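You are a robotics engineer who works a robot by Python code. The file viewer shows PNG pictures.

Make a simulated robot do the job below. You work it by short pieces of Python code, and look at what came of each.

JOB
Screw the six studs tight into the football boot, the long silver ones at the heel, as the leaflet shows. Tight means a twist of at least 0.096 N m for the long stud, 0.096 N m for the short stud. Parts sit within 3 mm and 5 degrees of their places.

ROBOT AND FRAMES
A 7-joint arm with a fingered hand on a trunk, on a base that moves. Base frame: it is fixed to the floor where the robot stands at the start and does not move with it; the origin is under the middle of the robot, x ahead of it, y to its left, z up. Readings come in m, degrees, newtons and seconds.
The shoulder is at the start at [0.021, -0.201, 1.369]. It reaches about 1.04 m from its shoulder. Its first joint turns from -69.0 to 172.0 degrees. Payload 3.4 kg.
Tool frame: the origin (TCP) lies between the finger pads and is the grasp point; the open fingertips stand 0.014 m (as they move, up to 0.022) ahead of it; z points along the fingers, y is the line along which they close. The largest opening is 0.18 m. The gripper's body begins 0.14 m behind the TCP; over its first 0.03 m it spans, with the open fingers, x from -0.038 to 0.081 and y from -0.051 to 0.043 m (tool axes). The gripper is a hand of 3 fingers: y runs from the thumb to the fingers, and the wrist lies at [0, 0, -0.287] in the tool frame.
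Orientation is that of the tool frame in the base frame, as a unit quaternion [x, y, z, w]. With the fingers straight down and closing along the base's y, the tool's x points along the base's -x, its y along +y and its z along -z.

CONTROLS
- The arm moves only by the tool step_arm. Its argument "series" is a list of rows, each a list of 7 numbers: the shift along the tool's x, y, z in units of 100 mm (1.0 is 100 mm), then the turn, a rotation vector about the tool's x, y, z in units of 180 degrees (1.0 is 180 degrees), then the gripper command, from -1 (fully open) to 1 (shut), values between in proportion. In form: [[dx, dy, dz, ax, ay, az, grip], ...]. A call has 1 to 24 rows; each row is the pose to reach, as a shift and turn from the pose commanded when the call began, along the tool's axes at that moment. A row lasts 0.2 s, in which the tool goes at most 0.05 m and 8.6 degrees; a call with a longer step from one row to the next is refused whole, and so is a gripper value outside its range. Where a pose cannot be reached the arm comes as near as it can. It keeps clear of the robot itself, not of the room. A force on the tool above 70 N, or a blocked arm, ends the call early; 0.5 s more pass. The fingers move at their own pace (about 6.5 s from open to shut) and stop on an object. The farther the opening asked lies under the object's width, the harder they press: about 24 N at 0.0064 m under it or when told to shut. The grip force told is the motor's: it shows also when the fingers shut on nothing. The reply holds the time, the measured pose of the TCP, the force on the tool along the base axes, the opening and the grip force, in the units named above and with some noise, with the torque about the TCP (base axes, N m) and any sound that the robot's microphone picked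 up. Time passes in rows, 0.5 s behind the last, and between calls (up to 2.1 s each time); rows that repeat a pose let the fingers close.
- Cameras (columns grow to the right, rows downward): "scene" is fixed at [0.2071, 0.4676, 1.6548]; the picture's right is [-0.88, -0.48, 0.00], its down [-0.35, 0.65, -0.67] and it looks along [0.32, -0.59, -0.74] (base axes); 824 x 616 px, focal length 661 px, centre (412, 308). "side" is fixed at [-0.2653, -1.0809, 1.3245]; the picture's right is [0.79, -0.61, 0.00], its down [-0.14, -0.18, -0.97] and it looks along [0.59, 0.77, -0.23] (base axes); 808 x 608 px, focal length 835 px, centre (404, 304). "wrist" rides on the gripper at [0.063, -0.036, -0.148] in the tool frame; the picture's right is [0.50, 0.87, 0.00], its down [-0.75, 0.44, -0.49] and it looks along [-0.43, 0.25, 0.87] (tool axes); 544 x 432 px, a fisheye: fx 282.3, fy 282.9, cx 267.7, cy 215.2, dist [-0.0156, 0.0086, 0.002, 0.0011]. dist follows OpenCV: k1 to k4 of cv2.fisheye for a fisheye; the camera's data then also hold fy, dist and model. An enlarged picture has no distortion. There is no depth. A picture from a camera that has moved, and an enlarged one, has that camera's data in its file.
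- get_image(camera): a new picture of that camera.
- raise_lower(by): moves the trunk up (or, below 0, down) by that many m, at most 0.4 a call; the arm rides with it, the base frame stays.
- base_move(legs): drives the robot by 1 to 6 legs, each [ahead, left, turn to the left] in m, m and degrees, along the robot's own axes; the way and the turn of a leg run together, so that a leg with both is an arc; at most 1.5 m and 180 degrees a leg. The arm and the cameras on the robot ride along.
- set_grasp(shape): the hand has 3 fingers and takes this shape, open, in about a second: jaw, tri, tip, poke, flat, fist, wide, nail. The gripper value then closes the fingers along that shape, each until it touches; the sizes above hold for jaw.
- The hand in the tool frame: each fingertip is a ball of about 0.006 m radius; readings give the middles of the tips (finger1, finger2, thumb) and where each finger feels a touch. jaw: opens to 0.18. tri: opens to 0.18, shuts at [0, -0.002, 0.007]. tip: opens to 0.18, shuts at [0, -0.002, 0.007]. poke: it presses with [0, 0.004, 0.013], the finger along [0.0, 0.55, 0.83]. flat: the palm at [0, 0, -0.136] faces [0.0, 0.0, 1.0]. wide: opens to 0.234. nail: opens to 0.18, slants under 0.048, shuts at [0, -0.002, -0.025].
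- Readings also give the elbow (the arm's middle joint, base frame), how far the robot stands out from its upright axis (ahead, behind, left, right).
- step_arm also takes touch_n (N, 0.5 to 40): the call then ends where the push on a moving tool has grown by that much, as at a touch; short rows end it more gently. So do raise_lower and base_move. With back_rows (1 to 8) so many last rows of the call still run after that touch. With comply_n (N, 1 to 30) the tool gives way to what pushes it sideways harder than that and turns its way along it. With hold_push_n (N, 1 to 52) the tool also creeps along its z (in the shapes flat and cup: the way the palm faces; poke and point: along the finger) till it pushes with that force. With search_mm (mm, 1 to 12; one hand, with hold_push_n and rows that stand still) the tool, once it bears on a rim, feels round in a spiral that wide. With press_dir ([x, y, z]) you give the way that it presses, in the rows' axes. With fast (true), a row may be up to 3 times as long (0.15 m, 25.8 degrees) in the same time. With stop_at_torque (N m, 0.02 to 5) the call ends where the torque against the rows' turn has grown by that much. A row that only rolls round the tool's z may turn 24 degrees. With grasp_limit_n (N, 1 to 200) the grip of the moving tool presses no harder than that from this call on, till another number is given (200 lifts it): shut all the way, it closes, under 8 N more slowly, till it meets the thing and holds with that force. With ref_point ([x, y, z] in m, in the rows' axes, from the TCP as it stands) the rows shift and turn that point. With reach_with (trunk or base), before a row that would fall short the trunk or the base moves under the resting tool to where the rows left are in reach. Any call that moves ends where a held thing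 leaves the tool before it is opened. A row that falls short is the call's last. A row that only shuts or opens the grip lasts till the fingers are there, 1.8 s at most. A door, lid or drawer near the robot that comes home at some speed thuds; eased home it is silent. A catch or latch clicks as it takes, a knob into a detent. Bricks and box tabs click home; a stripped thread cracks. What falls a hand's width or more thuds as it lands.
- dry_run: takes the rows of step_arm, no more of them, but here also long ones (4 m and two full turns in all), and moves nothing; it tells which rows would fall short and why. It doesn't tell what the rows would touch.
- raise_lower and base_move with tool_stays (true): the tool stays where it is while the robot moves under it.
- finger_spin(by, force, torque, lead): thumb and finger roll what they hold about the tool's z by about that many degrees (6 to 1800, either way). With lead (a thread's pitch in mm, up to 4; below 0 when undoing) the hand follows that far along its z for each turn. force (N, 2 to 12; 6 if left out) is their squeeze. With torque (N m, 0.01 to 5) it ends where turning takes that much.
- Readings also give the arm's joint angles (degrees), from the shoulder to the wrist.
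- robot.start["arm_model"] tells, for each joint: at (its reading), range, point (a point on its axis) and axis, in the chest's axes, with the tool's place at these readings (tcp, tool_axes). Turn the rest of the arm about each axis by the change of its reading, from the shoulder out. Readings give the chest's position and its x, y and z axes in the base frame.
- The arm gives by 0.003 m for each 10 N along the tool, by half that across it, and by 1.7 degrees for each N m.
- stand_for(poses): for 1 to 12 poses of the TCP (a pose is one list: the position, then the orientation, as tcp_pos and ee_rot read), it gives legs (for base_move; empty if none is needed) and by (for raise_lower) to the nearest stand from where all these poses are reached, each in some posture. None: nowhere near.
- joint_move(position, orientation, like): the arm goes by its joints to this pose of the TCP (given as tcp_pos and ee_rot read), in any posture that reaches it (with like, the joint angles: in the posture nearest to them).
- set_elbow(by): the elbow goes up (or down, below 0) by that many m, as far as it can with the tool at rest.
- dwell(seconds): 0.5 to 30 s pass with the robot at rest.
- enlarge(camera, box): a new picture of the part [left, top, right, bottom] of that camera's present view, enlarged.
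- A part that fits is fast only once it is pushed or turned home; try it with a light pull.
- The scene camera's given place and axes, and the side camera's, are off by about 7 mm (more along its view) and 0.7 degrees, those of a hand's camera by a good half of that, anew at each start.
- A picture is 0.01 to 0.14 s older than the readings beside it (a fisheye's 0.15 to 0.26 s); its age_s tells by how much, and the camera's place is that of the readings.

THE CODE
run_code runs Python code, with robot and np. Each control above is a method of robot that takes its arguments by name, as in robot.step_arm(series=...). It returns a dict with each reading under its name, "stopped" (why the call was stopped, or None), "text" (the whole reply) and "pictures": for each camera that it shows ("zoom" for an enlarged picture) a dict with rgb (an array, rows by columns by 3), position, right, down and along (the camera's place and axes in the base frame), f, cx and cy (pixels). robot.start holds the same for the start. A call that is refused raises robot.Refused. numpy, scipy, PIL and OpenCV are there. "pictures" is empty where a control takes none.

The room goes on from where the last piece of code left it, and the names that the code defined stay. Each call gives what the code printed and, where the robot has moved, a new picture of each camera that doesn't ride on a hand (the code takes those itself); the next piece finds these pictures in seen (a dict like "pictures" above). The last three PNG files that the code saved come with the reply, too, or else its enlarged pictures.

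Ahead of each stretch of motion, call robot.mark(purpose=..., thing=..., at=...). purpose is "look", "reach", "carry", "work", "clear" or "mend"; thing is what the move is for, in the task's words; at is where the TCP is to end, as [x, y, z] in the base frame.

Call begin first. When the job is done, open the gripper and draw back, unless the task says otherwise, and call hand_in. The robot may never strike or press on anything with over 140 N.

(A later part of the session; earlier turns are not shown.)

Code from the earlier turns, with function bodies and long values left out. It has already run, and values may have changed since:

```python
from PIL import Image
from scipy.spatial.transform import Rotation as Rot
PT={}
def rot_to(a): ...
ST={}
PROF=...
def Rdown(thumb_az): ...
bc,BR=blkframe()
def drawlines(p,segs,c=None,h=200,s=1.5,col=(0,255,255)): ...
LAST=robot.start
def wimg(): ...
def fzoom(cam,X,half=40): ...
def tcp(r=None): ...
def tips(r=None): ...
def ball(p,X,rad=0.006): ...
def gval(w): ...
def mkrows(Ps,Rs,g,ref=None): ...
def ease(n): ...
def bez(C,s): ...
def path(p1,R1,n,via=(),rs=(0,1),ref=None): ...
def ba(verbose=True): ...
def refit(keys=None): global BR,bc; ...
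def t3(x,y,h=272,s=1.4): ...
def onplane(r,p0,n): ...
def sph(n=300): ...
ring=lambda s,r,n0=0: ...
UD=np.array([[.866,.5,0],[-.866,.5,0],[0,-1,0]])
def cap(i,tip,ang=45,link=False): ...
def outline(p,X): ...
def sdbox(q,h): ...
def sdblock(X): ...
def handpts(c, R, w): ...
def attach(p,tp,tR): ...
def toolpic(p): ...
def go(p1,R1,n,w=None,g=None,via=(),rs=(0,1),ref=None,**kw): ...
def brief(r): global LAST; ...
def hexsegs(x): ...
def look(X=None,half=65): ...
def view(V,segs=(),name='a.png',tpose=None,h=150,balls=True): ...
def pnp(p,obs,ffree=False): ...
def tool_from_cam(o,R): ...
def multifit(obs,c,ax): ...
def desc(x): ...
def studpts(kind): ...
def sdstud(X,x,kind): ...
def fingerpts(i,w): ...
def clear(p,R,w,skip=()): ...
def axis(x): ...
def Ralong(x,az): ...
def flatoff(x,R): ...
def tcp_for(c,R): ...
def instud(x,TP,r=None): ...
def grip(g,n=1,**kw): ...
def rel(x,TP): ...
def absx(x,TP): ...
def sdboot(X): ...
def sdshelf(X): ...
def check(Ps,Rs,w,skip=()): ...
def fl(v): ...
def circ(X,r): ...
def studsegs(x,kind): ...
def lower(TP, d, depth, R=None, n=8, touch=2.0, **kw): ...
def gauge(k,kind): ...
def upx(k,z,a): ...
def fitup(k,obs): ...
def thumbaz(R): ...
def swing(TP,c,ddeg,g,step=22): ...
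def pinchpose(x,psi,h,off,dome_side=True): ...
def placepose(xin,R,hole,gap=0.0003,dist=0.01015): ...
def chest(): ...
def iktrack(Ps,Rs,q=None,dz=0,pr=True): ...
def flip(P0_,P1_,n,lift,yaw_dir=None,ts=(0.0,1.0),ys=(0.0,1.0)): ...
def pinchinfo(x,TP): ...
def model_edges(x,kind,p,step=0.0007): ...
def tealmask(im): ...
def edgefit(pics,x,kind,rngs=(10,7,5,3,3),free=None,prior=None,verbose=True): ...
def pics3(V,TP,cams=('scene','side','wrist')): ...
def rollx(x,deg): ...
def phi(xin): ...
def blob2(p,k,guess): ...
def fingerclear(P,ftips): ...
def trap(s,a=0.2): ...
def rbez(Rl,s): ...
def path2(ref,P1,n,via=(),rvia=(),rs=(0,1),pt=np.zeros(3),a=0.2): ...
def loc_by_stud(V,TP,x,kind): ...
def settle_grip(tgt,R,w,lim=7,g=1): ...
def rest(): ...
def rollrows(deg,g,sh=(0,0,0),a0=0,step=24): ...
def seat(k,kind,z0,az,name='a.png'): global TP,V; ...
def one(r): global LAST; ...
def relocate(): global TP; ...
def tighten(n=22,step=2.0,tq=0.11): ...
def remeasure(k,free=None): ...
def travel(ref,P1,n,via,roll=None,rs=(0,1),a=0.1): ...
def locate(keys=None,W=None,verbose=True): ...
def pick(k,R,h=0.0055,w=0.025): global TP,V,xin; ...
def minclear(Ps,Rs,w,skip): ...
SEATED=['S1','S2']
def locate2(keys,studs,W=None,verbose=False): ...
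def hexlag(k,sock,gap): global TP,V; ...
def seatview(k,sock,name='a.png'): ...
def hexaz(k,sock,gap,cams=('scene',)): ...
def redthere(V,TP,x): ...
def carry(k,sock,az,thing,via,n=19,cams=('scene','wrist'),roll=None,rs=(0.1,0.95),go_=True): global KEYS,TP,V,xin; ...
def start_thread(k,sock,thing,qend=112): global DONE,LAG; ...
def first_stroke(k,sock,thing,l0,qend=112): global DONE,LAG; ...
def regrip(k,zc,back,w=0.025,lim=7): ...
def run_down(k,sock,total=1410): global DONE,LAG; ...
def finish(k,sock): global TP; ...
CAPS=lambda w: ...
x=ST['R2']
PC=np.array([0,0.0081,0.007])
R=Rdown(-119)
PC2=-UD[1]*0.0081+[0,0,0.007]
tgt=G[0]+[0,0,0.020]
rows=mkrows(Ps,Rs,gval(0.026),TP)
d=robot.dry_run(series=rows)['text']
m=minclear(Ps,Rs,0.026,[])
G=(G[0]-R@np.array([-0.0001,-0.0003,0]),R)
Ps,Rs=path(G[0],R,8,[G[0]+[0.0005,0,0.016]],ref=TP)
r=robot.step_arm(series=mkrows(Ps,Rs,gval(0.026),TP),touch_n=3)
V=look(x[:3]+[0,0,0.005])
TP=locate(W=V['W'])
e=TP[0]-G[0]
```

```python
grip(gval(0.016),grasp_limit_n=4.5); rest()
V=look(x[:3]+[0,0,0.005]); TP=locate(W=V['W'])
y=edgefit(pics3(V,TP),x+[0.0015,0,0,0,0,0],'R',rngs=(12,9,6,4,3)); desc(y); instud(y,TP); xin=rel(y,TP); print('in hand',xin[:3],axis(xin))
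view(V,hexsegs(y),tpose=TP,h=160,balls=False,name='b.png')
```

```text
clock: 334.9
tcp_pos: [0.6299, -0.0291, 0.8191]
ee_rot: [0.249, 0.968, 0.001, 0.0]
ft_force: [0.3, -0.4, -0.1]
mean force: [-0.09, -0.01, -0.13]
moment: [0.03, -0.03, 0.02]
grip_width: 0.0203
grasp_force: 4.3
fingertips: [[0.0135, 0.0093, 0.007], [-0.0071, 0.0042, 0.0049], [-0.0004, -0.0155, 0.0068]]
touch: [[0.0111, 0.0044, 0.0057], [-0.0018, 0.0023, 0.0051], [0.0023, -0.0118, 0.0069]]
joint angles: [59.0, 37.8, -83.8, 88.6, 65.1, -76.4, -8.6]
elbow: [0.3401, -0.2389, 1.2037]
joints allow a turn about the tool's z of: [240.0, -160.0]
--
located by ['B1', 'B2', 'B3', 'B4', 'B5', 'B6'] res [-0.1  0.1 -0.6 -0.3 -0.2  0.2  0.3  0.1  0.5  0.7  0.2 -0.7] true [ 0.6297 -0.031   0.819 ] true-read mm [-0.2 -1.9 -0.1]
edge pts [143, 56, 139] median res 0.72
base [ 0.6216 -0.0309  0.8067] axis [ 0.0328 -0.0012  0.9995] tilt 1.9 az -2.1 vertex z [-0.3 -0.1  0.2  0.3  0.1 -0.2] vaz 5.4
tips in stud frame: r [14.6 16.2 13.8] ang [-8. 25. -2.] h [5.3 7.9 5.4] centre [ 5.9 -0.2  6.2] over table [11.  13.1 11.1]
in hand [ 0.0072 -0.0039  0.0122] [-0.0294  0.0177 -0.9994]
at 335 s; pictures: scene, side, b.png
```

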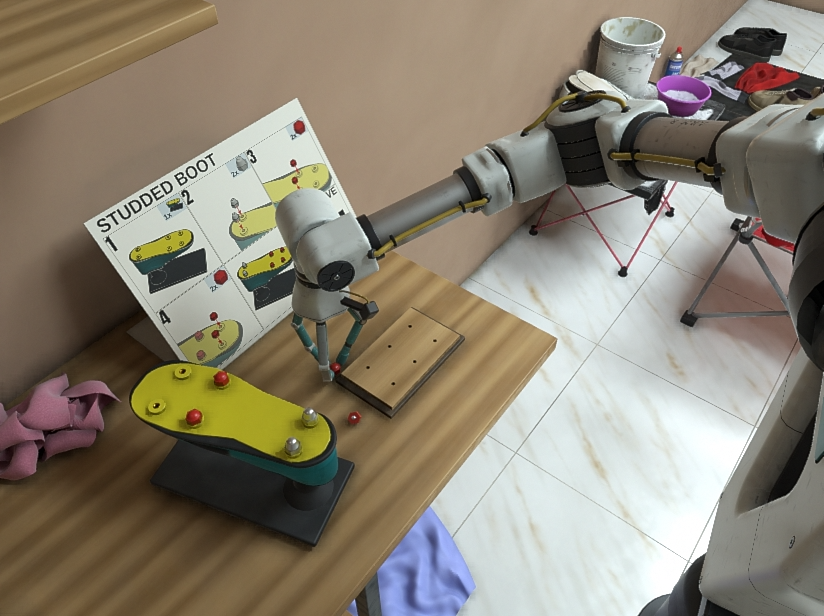

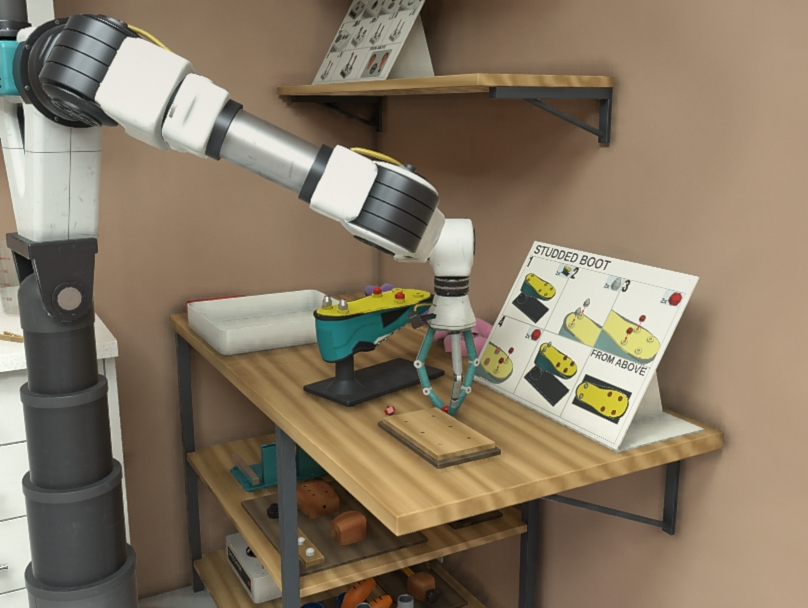

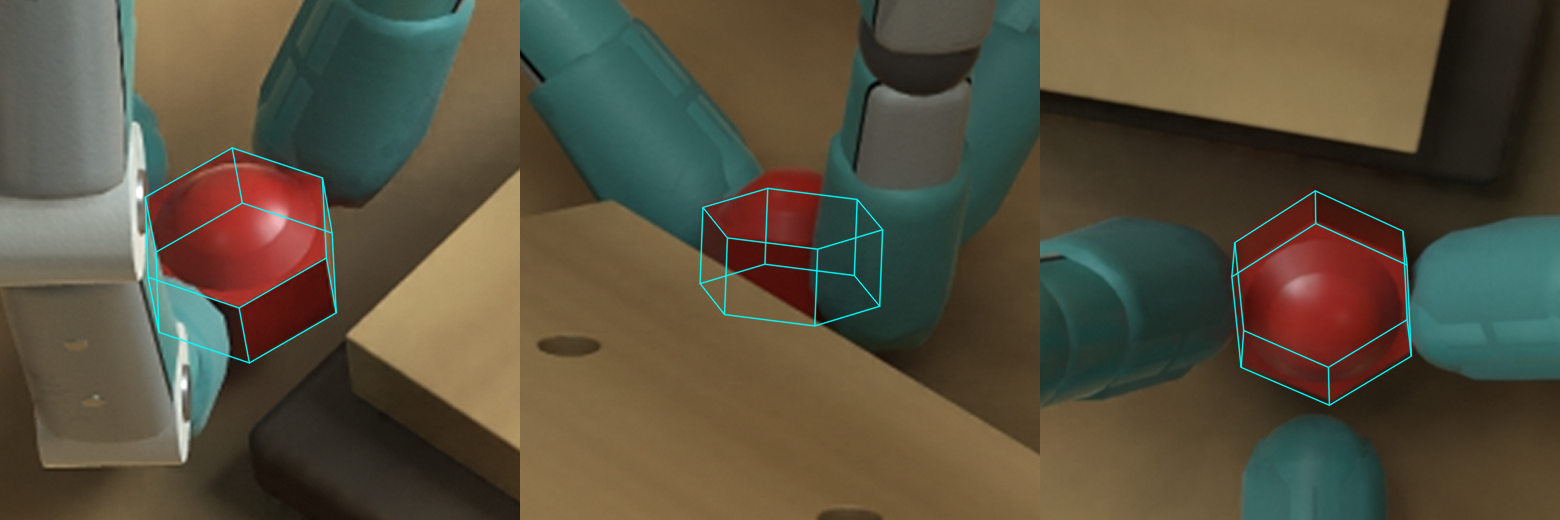

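```python
xin_true=xin.copy(); xin=np.r_[xin[:3],(rot_to(-axis(xin)).inv()*Rot.from_rotvec(xin[3:])).as_rotvec()]; print(axis(xin))
VIA=[[0.003,0,0.10],[0.64,-0.02,1.02],[0.72,0.10,1.01],[0.002,-0.02,0.010]]
Ps,Rs=carry('R2','T2',5,'',VIA,n=22,roll=-1,rs=(0.12,1),go_=False); iktrack(Ps[::3],Rs[::3]); print(np.array(Ps)[10:])
```

```text
[ 0. -0. -1.]
roll -124.0 max step 8.0 0.028
  table min 4.5 [4, 10, 20, 34, 50, 70, 91, 114, 135, 154, 168, 178, 184, 188, 189, 190, 189, 188, 186, 184, 183, 182]
  block min 3.6 [4, 7, 14, 22, 36, 55, 76, 100, 124, 147, 169, 189, 208, 225, 240, 253, 265, 275, 283, 288, 290, 291]
  boot min 15.2 [91, 91, 91, 92, 92, 94, 95, 97, 98, 80, 62, 48, 30, 21, 22, 23, 22, 21, 19, 18, 16, 15]
  shelf min 20.0 [205, 199, 190, 176, 159, 140, 118, 96, 74, 56, 42, 32, 26, 22, 20, 20, 21, 22, 24, 25, 27, 28]
  R1 min 12.8 [14, 13, 15]
  R4 min 24.6 [25]
[ 59.  38. -84.  88.  66. -76. -10.] 0.0 elb [ 0.34 -0.24  1.21] wr [ 0.63 -0.03  1.11] d 0.623
[ 61.  39. -83.  91.  67. -79. -11.] 0.0 elb [ 0.34 -0.25  1.22] wr [ 0.63 -0.03  1.14] d 0.612
[ 66.  40. -82.  95.  71. -83. -26.] 0.0 elb [ 0.35 -0.25  1.25] wr [ 0.64 -0.02  1.19] d 0.599
[ 73.  36. -82.  93.  76. -88. -48.] 0.0 elb [ 0.38 -0.23  1.28] wr [0.66 0.02 1.26] d 0.606
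[ 77.  26. -83.  85.  78. -90. -70.] 0.0 elb [ 0.42 -0.16  1.29] wr [0.68 0.09 1.29] d 0.637
[ 79.  16. -85.  76.  79. -90. -92.] 0.0 elb [ 0.44 -0.1   1.3 ] wr [0.7  0.16 1.29] d 0.666
[  80.    9.  -86.   70.   80.  -89. -115.] 0.0 elb [ 0.44 -0.05  1.3 ] wr [0.7  0.21 1.29] d 0.684
[  80.    7.  -87.   68.   80.  -88. -123.] 0.0 elb [ 0.44 -0.04  1.3 ] wr [0.7  0.23 1.29] d 0.689
[[0.6677 0.0395 0.9842]
 [0.6768 0.0638 0.9941]
 [0.6848 0.0891 1.0004]
 [0.6914 0.1142 1.004 ]
 [0.6962 0.1381 1.0056]
 [0.6993 0.1602 1.0059]
 [0.7009 0.1799 1.0053]
 [0.7013 0.1965 1.004 ]
 [0.7009 0.2098 1.0025]
 [0.7001 0.2194 1.0007]
 [0.6994 0.225  0.9991]
 [0.6992 0.2269 0.9983]]
at 335 s; pictures: scene, side
```

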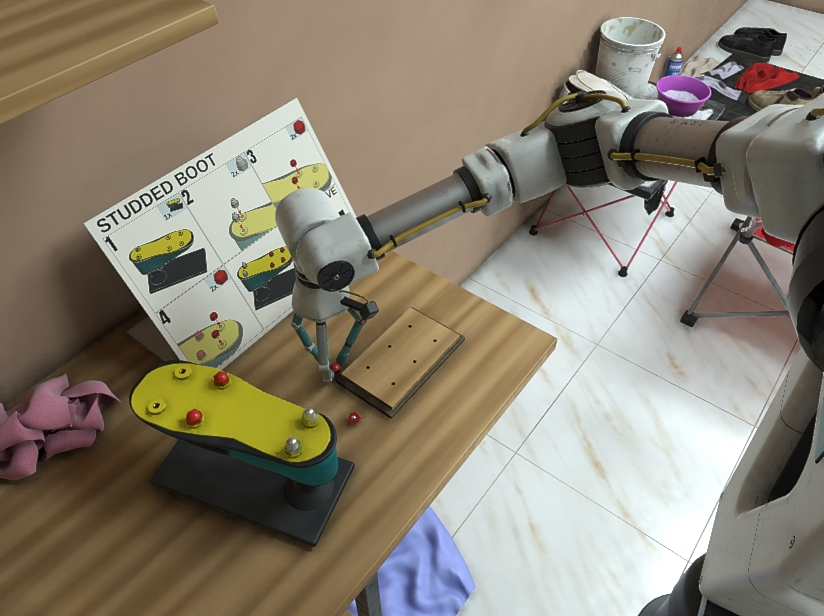

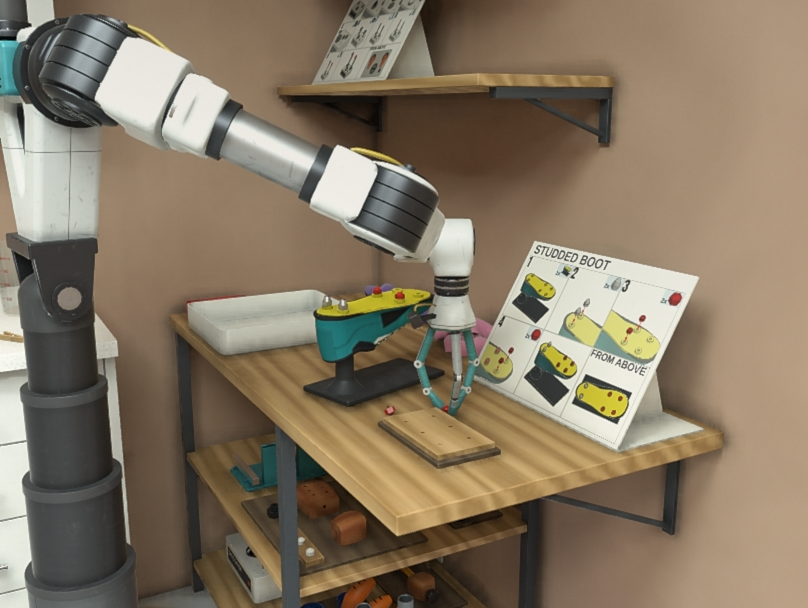

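```python
GH=gval(0.016); tgt=Ps[-1]
robot.mark(purpose='carry',thing='third short red stud to the toe',at=fl(tgt-[0,0,0.0105]))
one(robot.step_arm(series=mkrows(Ps,Rs,GH,TP))); print(LAST.get('touch')); rest()
KEYS=['T1']
V=look(); TP=locate2(KEYS,SEATED,W=V['W'],verbose=True); print('err mm',(TP[0]-tgt)*1000)
x=edgefit(pics3(V,TP,('side','wrist')),absx(xin_true,TP),'R',rngs=(12,8,5,3)); desc(x); xin=rel(x,TP); print(xin[:3],axis(xin)); ST['R2']=x
print('tip to socket',(PT['T2']-x[:3]+axis(x)*0.0054)*1000)
view(V,studsegs(x,'R')+[circ(PT['T2'],0.0045)],tpose=TP,balls=False,h=190)
```

```text
t 340.4 F [-0.7, -0.2, 0.5] M [-0.01, 0.0, -0.01] w 0.0193 gf 4.8 q7 -122.7 elbow z 1.3029 []
[[0.0115, 0.0048, 0.0076], None, [0.0021, -0.0115, 0.0064]]
located by ['T1', 'S1', 'S2', 'R1'] res [ 0.1  0.2 -0.1 -0.2  0.1 -0.3 -0.  -0.3] shift mm [-1.  -1.  -0.5]
err mm [-1.5696 -0.8711 -1.2004]
edge pts [68, 129] median res 0.37
base [0.7028 0.2189 0.9846] axis [-0.0223  0.0185  0.9996] tilt 1.7 az 140.4 vertex z [-0.3 -0.2  0.1  0.3  0.2 -0.1] vaz 12.1
[ 0.0075 -0.0044  0.0125] [-0.0204  0.0202 -0.9996]
tip to socket [ 0.8796  1.2369 -6.0366]
at 340 s; pictures: scene, side, a.png
```

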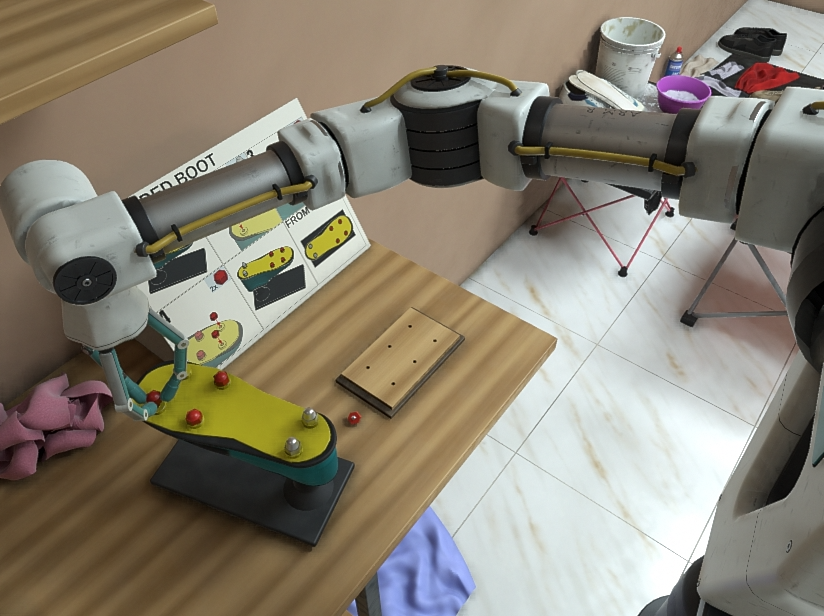

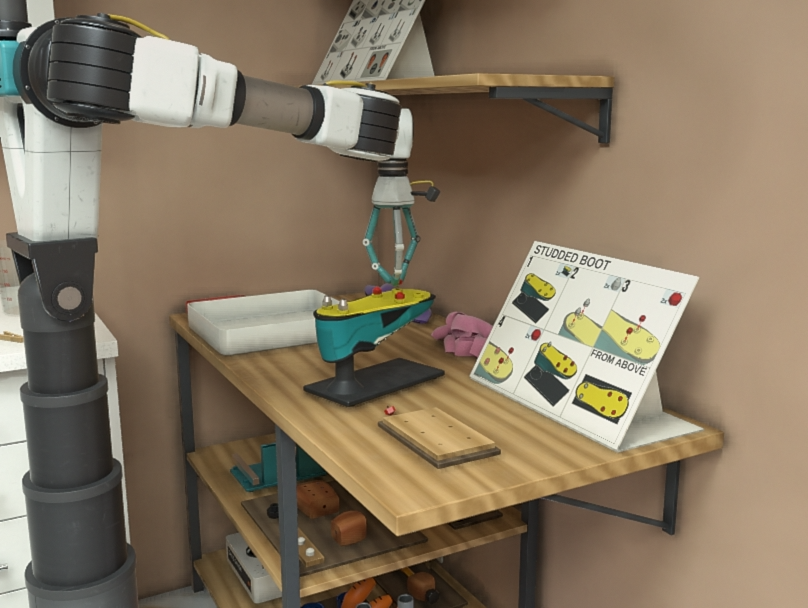

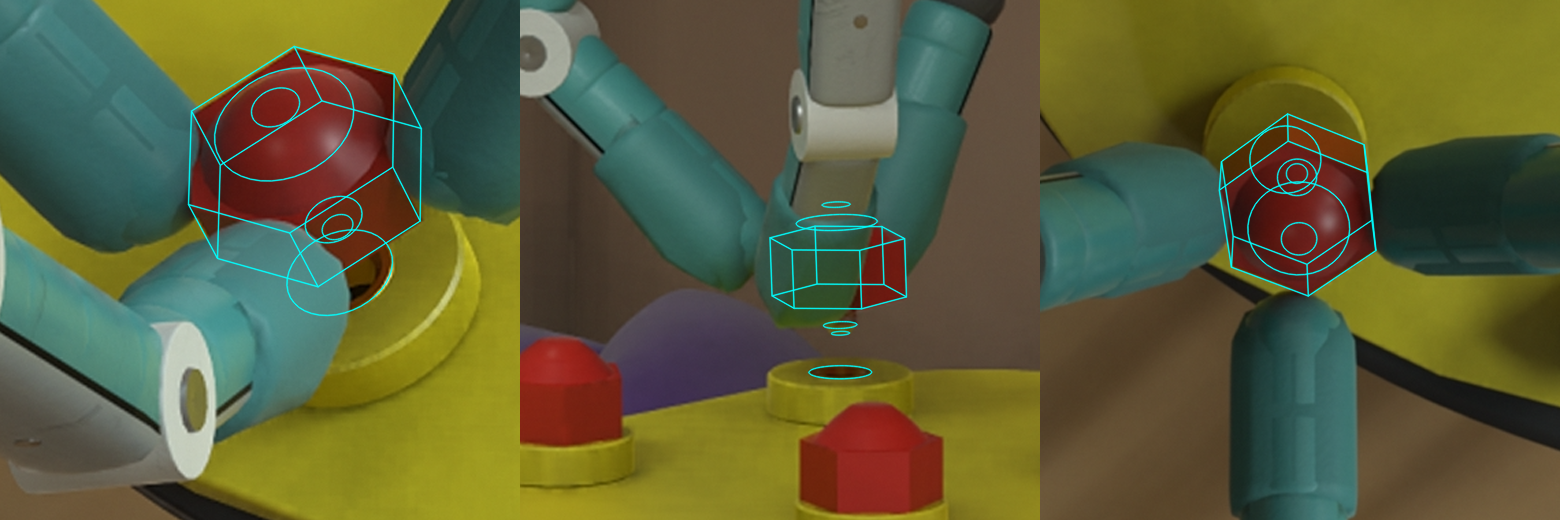

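```python
d=PT['T2']-(x[:3]-axis(x)*0.0054); a=TP[0]+d+[0,0,0.001]; Ps,Rs=path(a,TP[1],4,[a+[0,0,0.003]],ref=TP); Ps+=[a-[0,0,0.0040*(i+1)/4] for i in range(4)]
r=robot.step_arm(series=mkrows(Ps,[TP[1]]*8,GH,TP),touch_n=5); one(r); rest()
V=look(PT['T2']+[0,0,0.008]); TP=locate2(KEYS,SEATED,W=V['W'],verbose=True)
y=edgefit(pics3(V,TP,('scene','wrist')),upx('T2',0.0033,12),'R',rngs=(8,5,3)); desc(y); print((y[:3]-PT['T2'])*1000,(absx(xin,TP)[:3]-PT['T2'])*1000)
view(V,hexsegs(y),tpose=TP,balls=False,h=130,name='a.png')
if not r['stopped'] and axis(y)[2]>np.cos(np.radians(3.5)) and np.linalg.norm(y[:3]-PT['T2']-[0,0,0.0033])<0.0007:
    a0=hexaz('R2','T2',0.0033)
    robot.mark(purpose='work',thing='screw the third short red stud into the toe',at=fl(PT['T2']+[0,0,0.0125]))
    ref=TP[1].T@(PT['T2']+[0,0,0.008]-TP[0]); ang=np.r_[5,np.linspace(13.4,190,22),195]
    r=robot.step_arm(series=[[0,0,0,0,0,float(t/180),GH] for t in ang],ref_point=fl(ref),stop_at_torque=0.09); one(r); rest()
    a1=hexaz('R2','T2',0.0029); ST['R2']=upx('T2',0.0029,a1); DONE=195+((a0-195-a1+30)%60-30); print(a0,a1,DONE)
    TP=locate2(KEYS,SEATED+['R2'],verbose=True); print((TP[0]-PT['T2'])*1000); seatview('R2','T2','b.png')
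```

```text
t 342.5 F [0.2, 0.2, 1.3] M [-0.03, -0.01, 0.01] w 0.0188 gf 4.6 q7 -123.2 elbow z 1.2996 []
located by ['T1', 'S1', 'S2', 'R4', 'R1'] res [ 0.   0.2 -0.1 -0.1  0.1 -0.3  0.2  0.  -0.1 -0.2] shift mm [-0.9  0.1 -0.4]
edge pts [116, 126] median res 0.22
base [0.7037 0.2201 0.9764] axis [ 0.0031 -0.0003  1.    ] tilt 0.2 az -5.6 vertex z [-0. -0.  0.  0.  0. -0.] vaz 12.5
[-0.0252  0.0112  3.2221] [ 0.0726 -0.1365  2.9997]
t 347.7 F [-2.1, -0.5, 1.1] M [-0.02, 0.03, 0.02] w 0.0198 gf 4.7 q7 67.1 elbow z 1.2579 []
12.0 0.0 192.0
located by ['S1', 'S2', 'R1', 'R2'] res [ 0.4  0.6  0.1  1.1  0.1  0.3 -0.2 -0.9] shift mm [ 0.7 -1.2 -1.1]
[ 3.7166 -8.3289 14.2136]
at 348 s; pictures: scene, side, a.png, b.png
```

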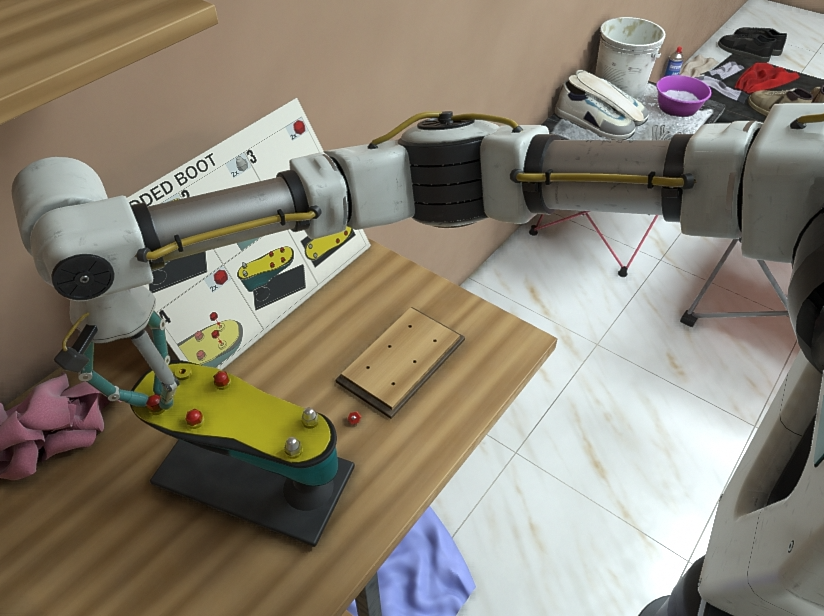

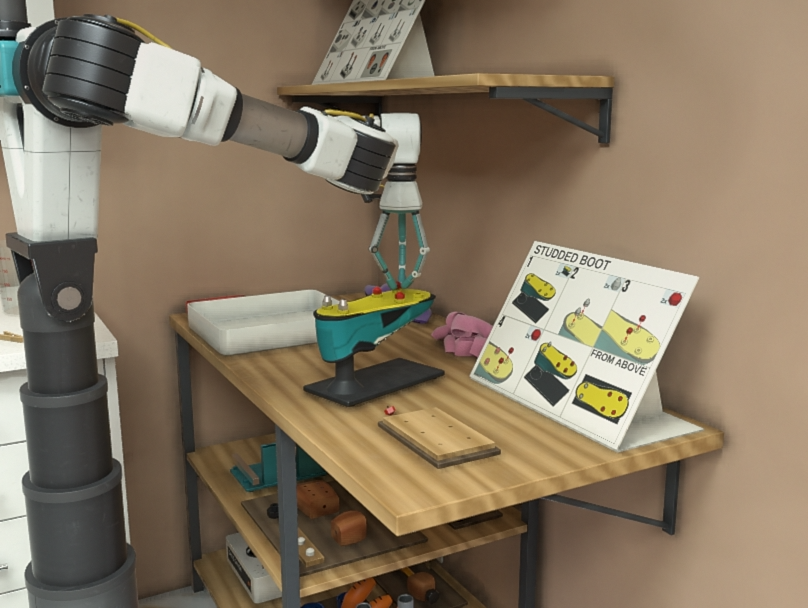

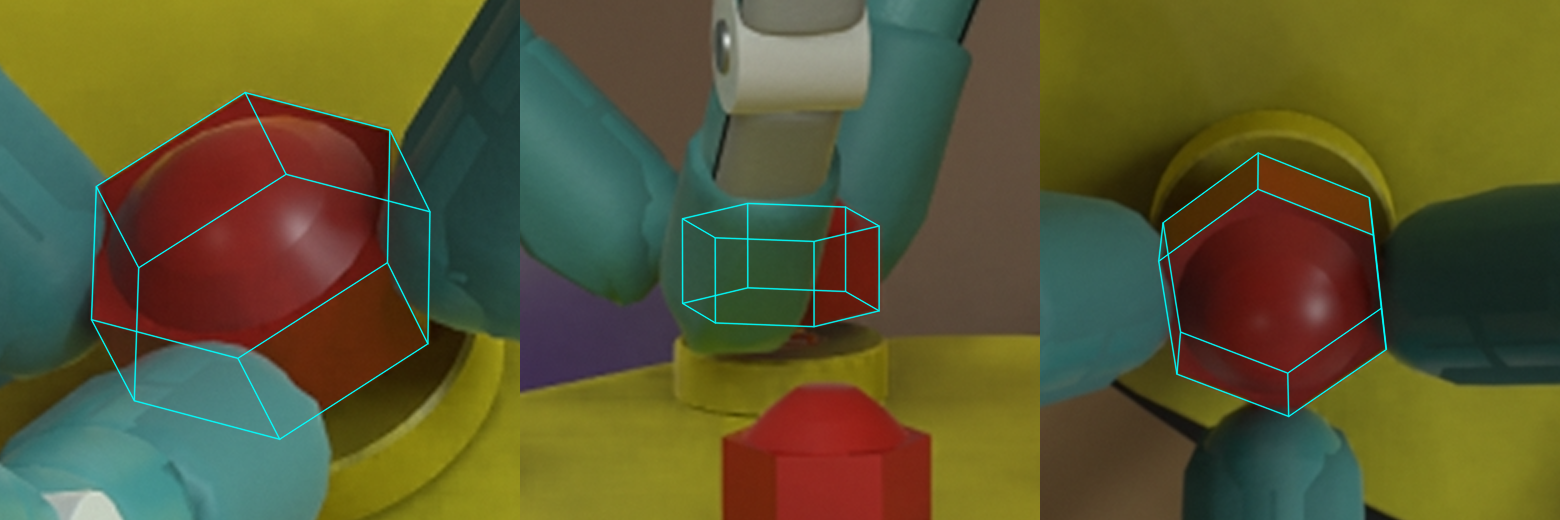

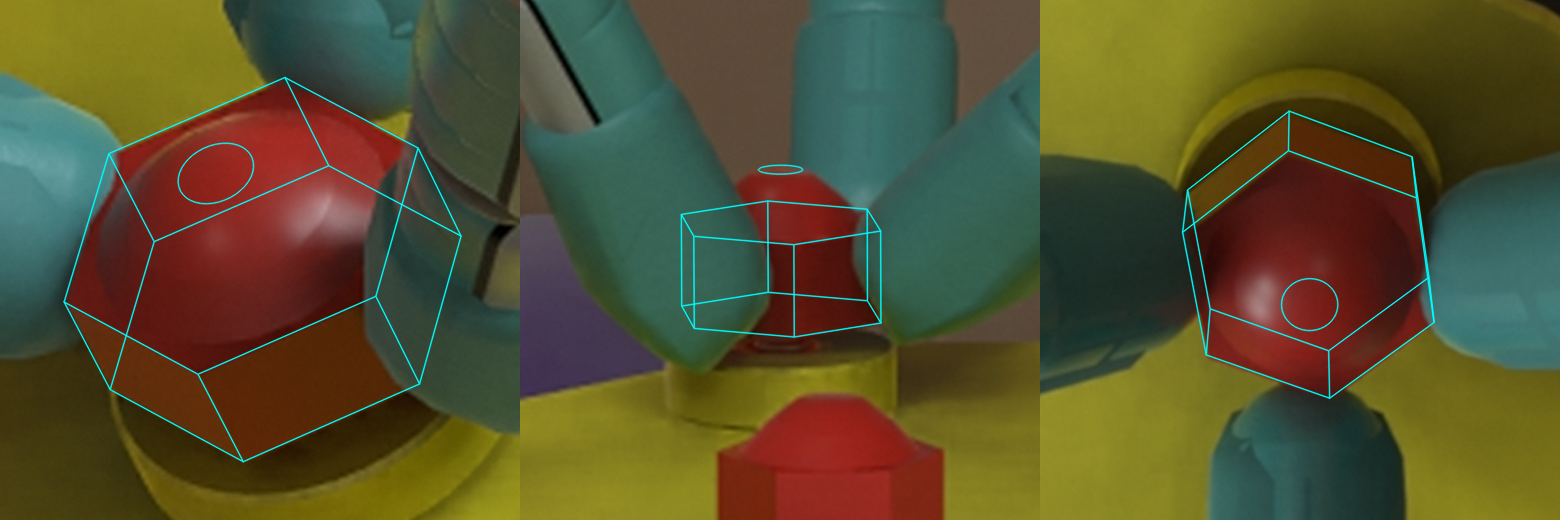

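```python
g=gval(0.025); back=(390-thumbaz(TP[1]))%360; sh=TP[1].T@(PT['T2']+[0,0,0.0138]-TP[0])*10; print(back,sh)
rows=[[0,0,0,0,0,0,g],fl(sh*0.5)+[0,0,0,g],fl(sh)+[0,0,-8/180,g]]+[fl(sh)+[0,0,float(-t/180),g] for t in np.linspace(8,back-10,10)[1:]]+[fl(sh)+[0,0,float(-back/180),g],fl(sh)+[0,0,float(-back/180),1]]
r=robot.step_arm(series=rows,grasp_limit_n=7); one(r)
l0=hexlag('R2','T2',0.0029); seatview('R2','T2','b.png')
if not r['stopped'] and np.linalg.norm((TP[0]-PT['T2'])[:2])<0.0015 and abs(l0)<8:
    r=robot.step_arm(series=rollrows(254,1),stop_at_torque=0.065); one(r); LAG=hexlag('R2','T2',0.0023); DONE+=254-LAG
    if not r['stopped']:
        ok=run_down('R2','T2'); print(ok); seatview('R2','T2')
```

```text
218.96103323320622 [ 0.0765 -0.0497  0.0042]
t 352.2 F [-0.4, 0.0, 0.3] M [-0.02, -0.01, 0.01] w 0.0156 gf 4.7 q7 -147.8 elbow z 1.3016 []
   TCP over socket [-0.1  0.6 13.6] hex az 59.9 lag 1.1
t 355.2 F [-1.6, 0.5, -0.2] M [-0.01, -0.01, 0.02] w 0.0149 gf 6.4 q7 102.0 elbow z 1.2463 []
   TCP over socket [ 0.2  0.1 13.5] hex az 47.6 lag 2.4
t 360.2 F [0.7, 0.9, 0.8] M [0.01, 0.0, -0.02] w 0.0155 gf 4.8 q7 -136.3 elbow z 1.3058 []
t 363.2 F [0.4, -0.1, -0.6] M [-0.05, 0.02, 0.04] w 0.0158 gf 4.9 q7 103.1 elbow z 1.2493 []
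   TCP over socket [ 0.6 -0.2 13.5] hex az 48.2 lag 4.0
t 367.8 F [-0.2, -0.2, 0.2] M [-0.03, 0.05, -0.02] w 0.0162 gf 6.7 q7 -137.1 elbow z 1.3033 []
t 370.8 F [0.9, -0.6, 0.8] M [-0.02, 0.02, 0.07] w 0.0163 gf 7.3 q7 103.1 elbow z 1.2497 []
   TCP over socket [ 0.3 -1.  12.5] hex az 46.5 lag 2.3
t 375.6 F [0.8, -0.3, 0.3] M [-0.03, 0.0, 0.03] w 0.0126 gf 4.9 q7 -135.8 elbow z 1.3042 []
t 378.6 F [-0.8, -2.1, -0.4] M [-0.02, 0.01, 0.03] w 0.0126 gf 6.5 q7 105.7 elbow z 1.2484 []
   TCP over socket [-0.3 -0.6 12.8] hex az 41.6 lag -0.6
t 383.9 F [1.0, 0.4, -0.4] M [0.03, -0.04, 0.03] w 0.0168 gf 5.4 q7 -130.3 elbow z 1.3065 []
t 386.9 F [-3.8, -2.3, 0.3] M [0.0, 0.04, -0.01] w 0.0153 gf 7.1 q7 108.5 elbow z 1.2489 []
   TCP over socket [-1.2 -0.3 13.6] hex az 39.1 lag -0.1
turned 1411.5591899394572
True
at 387 s; pictures: scene, side, b.png, a.png
```

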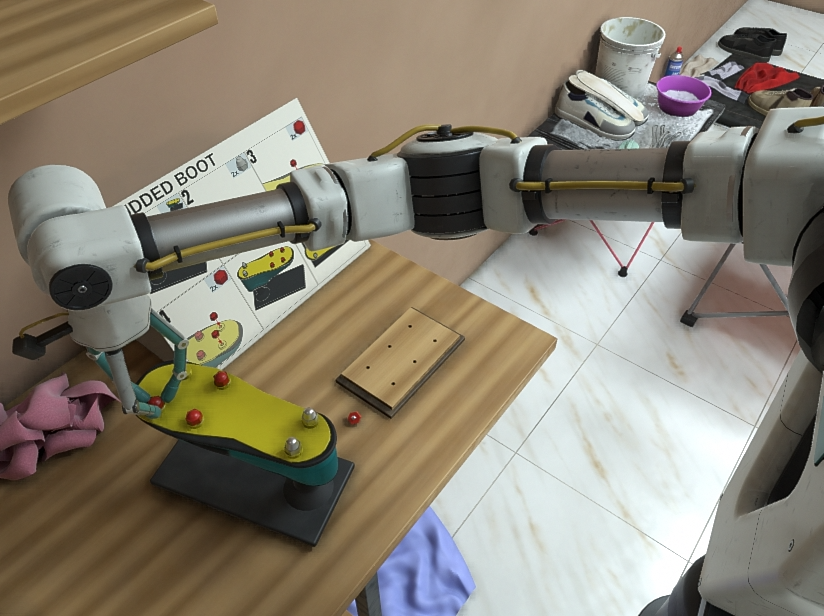

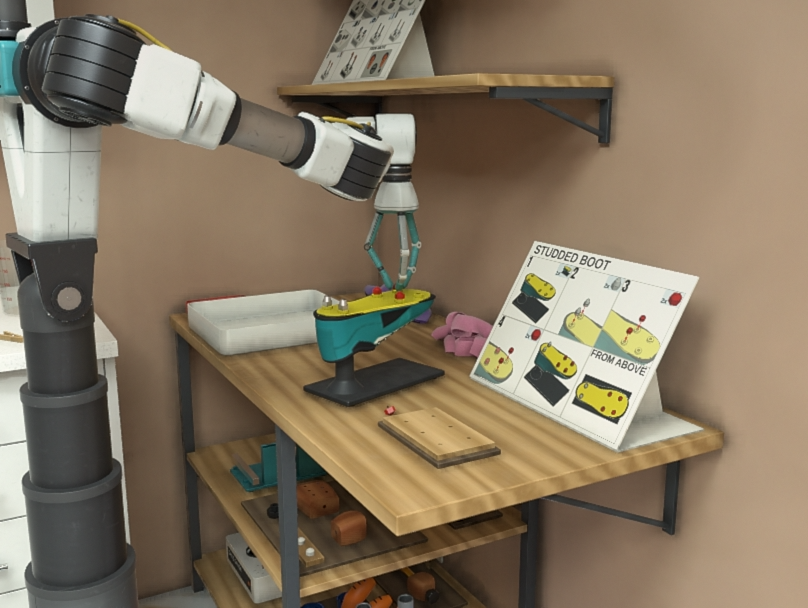

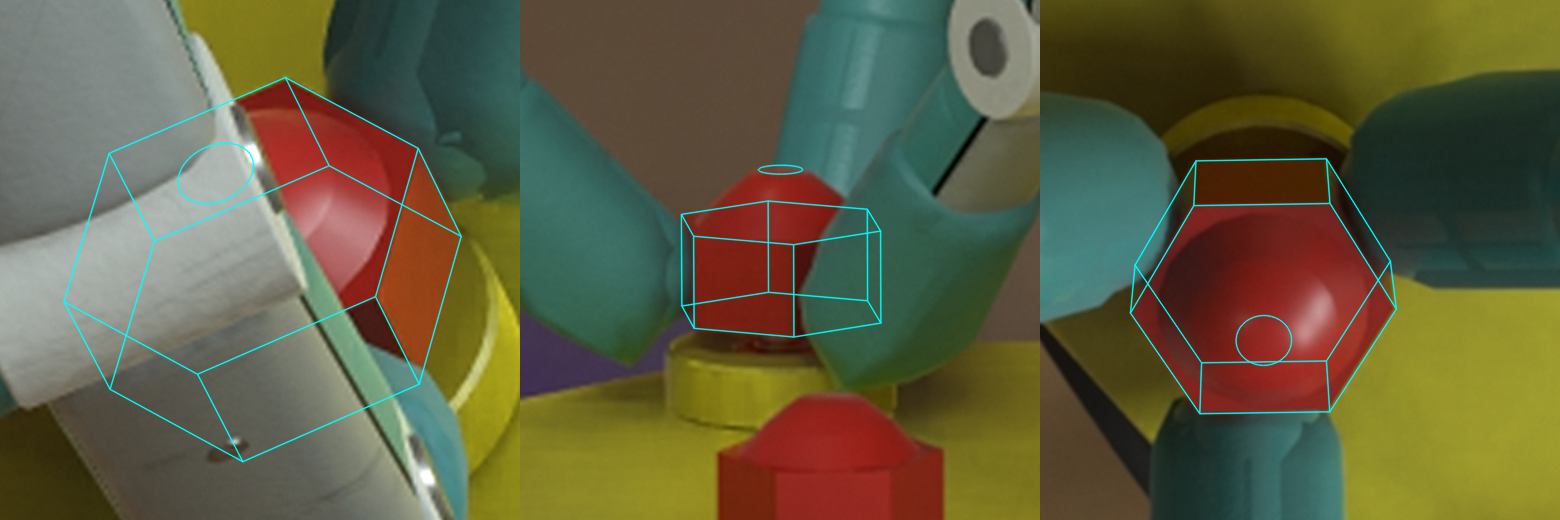

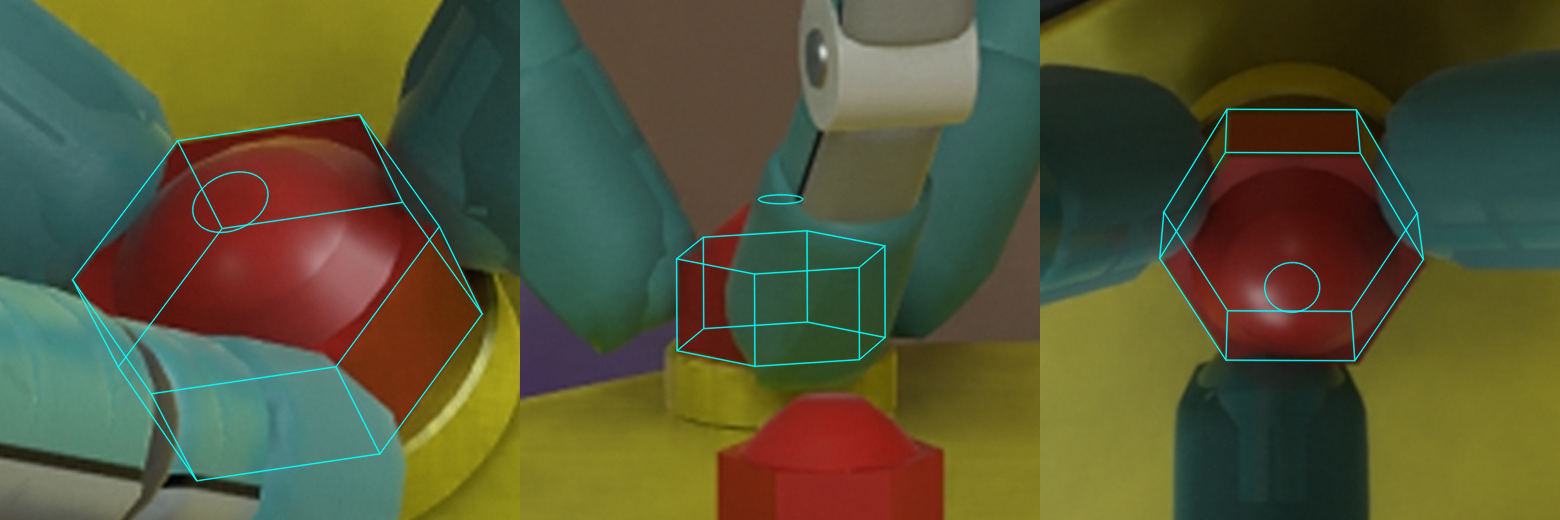

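```python
import inspect
def finish(k,sock,tq=0.14,n=16):
    global TP
    a0=np.degrees(ST[k][5]); d=PT[sock]+[0,0,0.0125]-TP[0]; d[2]=min(d[2],0); sh=fl(TP[1].T@d*10*0.7)
    r=robot.step_arm(series=[sh+[0,0,0,1]]+[sh+[0,0,2*(i+1)/180,1] for i in range(n)],stop_at_torque=tq,grasp_limit_n=19); one(r); print(r.get('touch')); rest()
    a=hexaz(k,sock,0.0001,('scene','side')); ST[k]=upx(sock,0.0001,a); print('stud turned a further',(a0-a)%60)
    TP=locate2(KEYS,SEATED+[k],verbose=True); print((TP[0]-PT[sock])*1000,(a-thumbaz(TP[1]))%60-30); seatview(k,sock)
robot.mark(purpose='work',thing='short red stud (toe)',at=fl(PT['T2']+[0,0,0.0125]))
finish('R2','T2',n=19)
```

```text
t 392.5 F [-1.7, 0.4, -0.1] M [-0.01, -0.01, 0.14] w 0.0162 gf 18.8 q7 137.1 elbow z 1.2376 ['stopped in row 17: the torque grew by the amount asked; the commanded pose is now the measured one']
[[0.0101, 0.0066, 0.0068], [-0.007, 0.0056, 0.006], [0.0003, -0.0084, 0.0056]]
stud turned a further 20.09429738246041
located by ['T1', 'S1', 'S2', 'R1', 'R2'] res [ 0.1  0.4 -0.4 -0.4 -0.5 -0.4 -0.2 -0.1  0.2 -0.1] shift mm [-1.2  0.4  0.1]
[-2.0653  1.085  12.5692] 9.944245312379579
at 393 s; pictures: scene, side, a.png
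```

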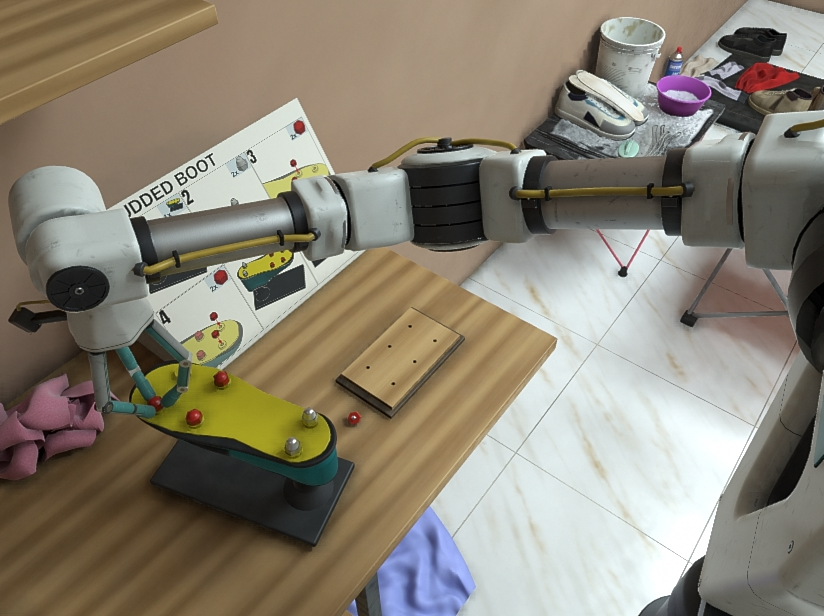

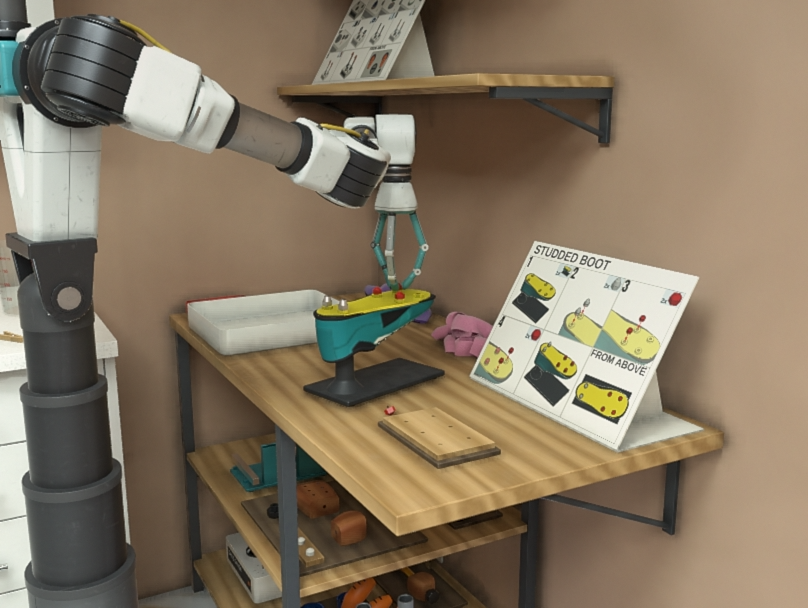

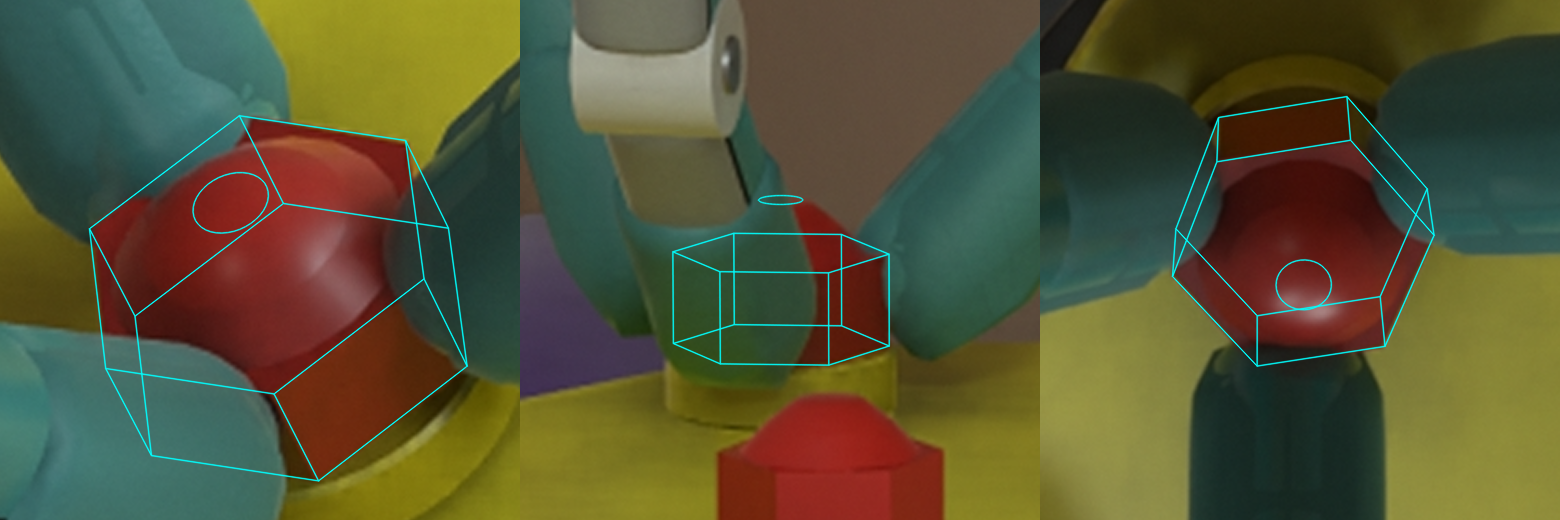

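```python
SEATED.append('R2')
x=ST['R3']; X=x[:3]+axis(x)*0.004
pcs=[fzoom('scene',X),fzoom('side',X)]
y=edgefit(pcs,x,'R',rngs=(8,6,4,3)); desc(x); desc(y)
Image.fromarray(np.hstack([drawlines(p,studsegs(y,'R'),h=90,s=260/90) for p in pcs]+[drawlines(pcs[0],[],h=90,s=260/90)])).save('a.png')
RZ=Rot.from_euler('z',-120,degrees=True).as_matrix()   # finger1 is the free finger
PCr=RZ.T@PC
for psi in (48,52,54,56,58):
    p,Rv=pinchpose(x,psi,0.004,0.001,dome_side=False); R=Rv@RZ
    print(psi,p.round(4),'thumb az',round(thumbaz(R)),'free dir',(R@UD[0]).round(2),clear(p,R,0.028),clear(p,R,0.0216,['R3']))
    iktrack([p],[R],q=np.array(LAST['joint angles'][:6]+[0.]))
print({k:(PT[k].round(4),((PT[k]-bc)@BR*1000).round(1)) for k in PT if k[0]=='B'})
print(LAST['joint angles'],PROF['R'])
print([ (j['range']) for j in robot.start['arm_model']['joints']] if isinstance(robot.start['arm_model'],dict) and 'joints' in robot.start['arm_model'] else robot.start['arm_model'].keys())
```

```text
edge pts [204, 211] median res 0.27
base [0.5445 0.0344 0.8135] axis [ 0.1327 -0.5458 -0.8274] tilt 145.8 az -76.3 vertex z [ 3.5  5.4  2.  -3.5 -5.4 -2. ] vaz 40.0
base [0.5445 0.0344 0.8135] axis [ 0.1341 -0.5463 -0.8268] tilt 145.8 az -76.2 vertex z [ 3.5  5.5  2.  -3.5 -5.5 -2. ] vaz 40.1
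48 [0.5442 0.0315 0.8214] thumb az -152 free dir [-0.14  0.66  0.74] {'table': [24.5, 1.0, -2.6], 'block': -5.8, 'R3': 1.8} {'table': [22.1, 1.9, -1.2], 'block': -6.1}
[ 21.  39. -31.  89.  90. -74. -23.] 0.001 elb [ 0.2  -0.26  1.09] wr [ 0.55 -0.18  1.01] d 0.623
52 [0.5442 0.0308 0.8214] thumb az -153 free dir [-0.14  0.6   0.79] {'table': [25.8, 1.1, -3.0], 'block': -7.8, 'R3': 1.8} {'table': [23.2, 2.2, -1.5], 'block': -7.1}
[ 20.  37. -27.  85.  93. -77. -28.] 0.001 elb [ 0.2  -0.25  1.08] wr [ 0.55 -0.2   1.  ] d 0.638
54 [0.5443 0.0304 0.8214] thumb az -154 free dir [-0.13  0.58  0.81] {'table': [26.4, 1.1, -3.1], 'block': -8.4, 'R3': 1.7} {'table': [23.8, 2.2, -1.6], 'block': -8.6}
[ 20.  36. -25.  83.  94. -78. -30.] 0.001 elb [ 0.2  -0.24  1.08] wr [ 0.56 -0.2   0.99] d 0.645
56 [0.5443 0.03   0.8213] thumb az -155 free dir [-0.13  0.55  0.83] {'table': [26.9, 1.0, -3.3], 'block': -8.4, 'R3': 1.7} {'table': [24.3, 2.1, -1.7], 'block': -8.7}
[ 20.  35. -24.  80.  95. -80. -32.] 0.001 elb [ 0.2  -0.24  1.07] wr [ 0.56 -0.21  0.98] d 0.653
58 [0.5444 0.0297 0.8213] thumb az -156 free dir [-0.13  0.52  0.84] {'table': [27.5, 0.9, -3.4], 'block': -9.3, 'R3': 1.7} {'table': [24.8, 2.0, -1.8], 'block': -8.8}
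[ 20.  34. -23.  78.  96. -81. -34.] 0.001 elb [ 0.2  -0.23  1.07] wr [ 0.56 -0.21  0.97] d 0.661
{'B1': (array([ 0.5561, -0.1617,  0.819 ]), array([ 25.9, -54.8,  -0. ])), 'B2': (array([ 0.5645, -0.1075,  0.819 ]), array([25.9, -0. ,  0. ])), 'B3': (array([ 0.5729, -0.0534,  0.819 ]), array([25.9, 54.8, -0. ])), 'B4': (array([ 0.5049, -0.1537,  0.819 ]), array([-25.9, -54.8,   0. ])), 'B5': (array([ 0.5133, -0.0996,  0.819 ]), array([-25.9,   0. ,  -0. ])), 'B6': (array([ 0.5217, -0.0454,  0.819 ]), array([-25.9,  54.8,  -0. ]))}
[68.6, 2.6, -67.9, 65.3, 61.4, -98.7, 137.1] [(0.0013, -0.0054), (0.0024, -0.0042), (0.0024, 0), (0.0078, 0.0084), (0.0058, 0.0108), (0.0038, 0.0126), (0.002, 0.0134)]
dict_keys(['at', 'range', 'point', 'axis', 'slides', 'tcp', 'tool_axes'])
at 393 s; pictures: a.png
```

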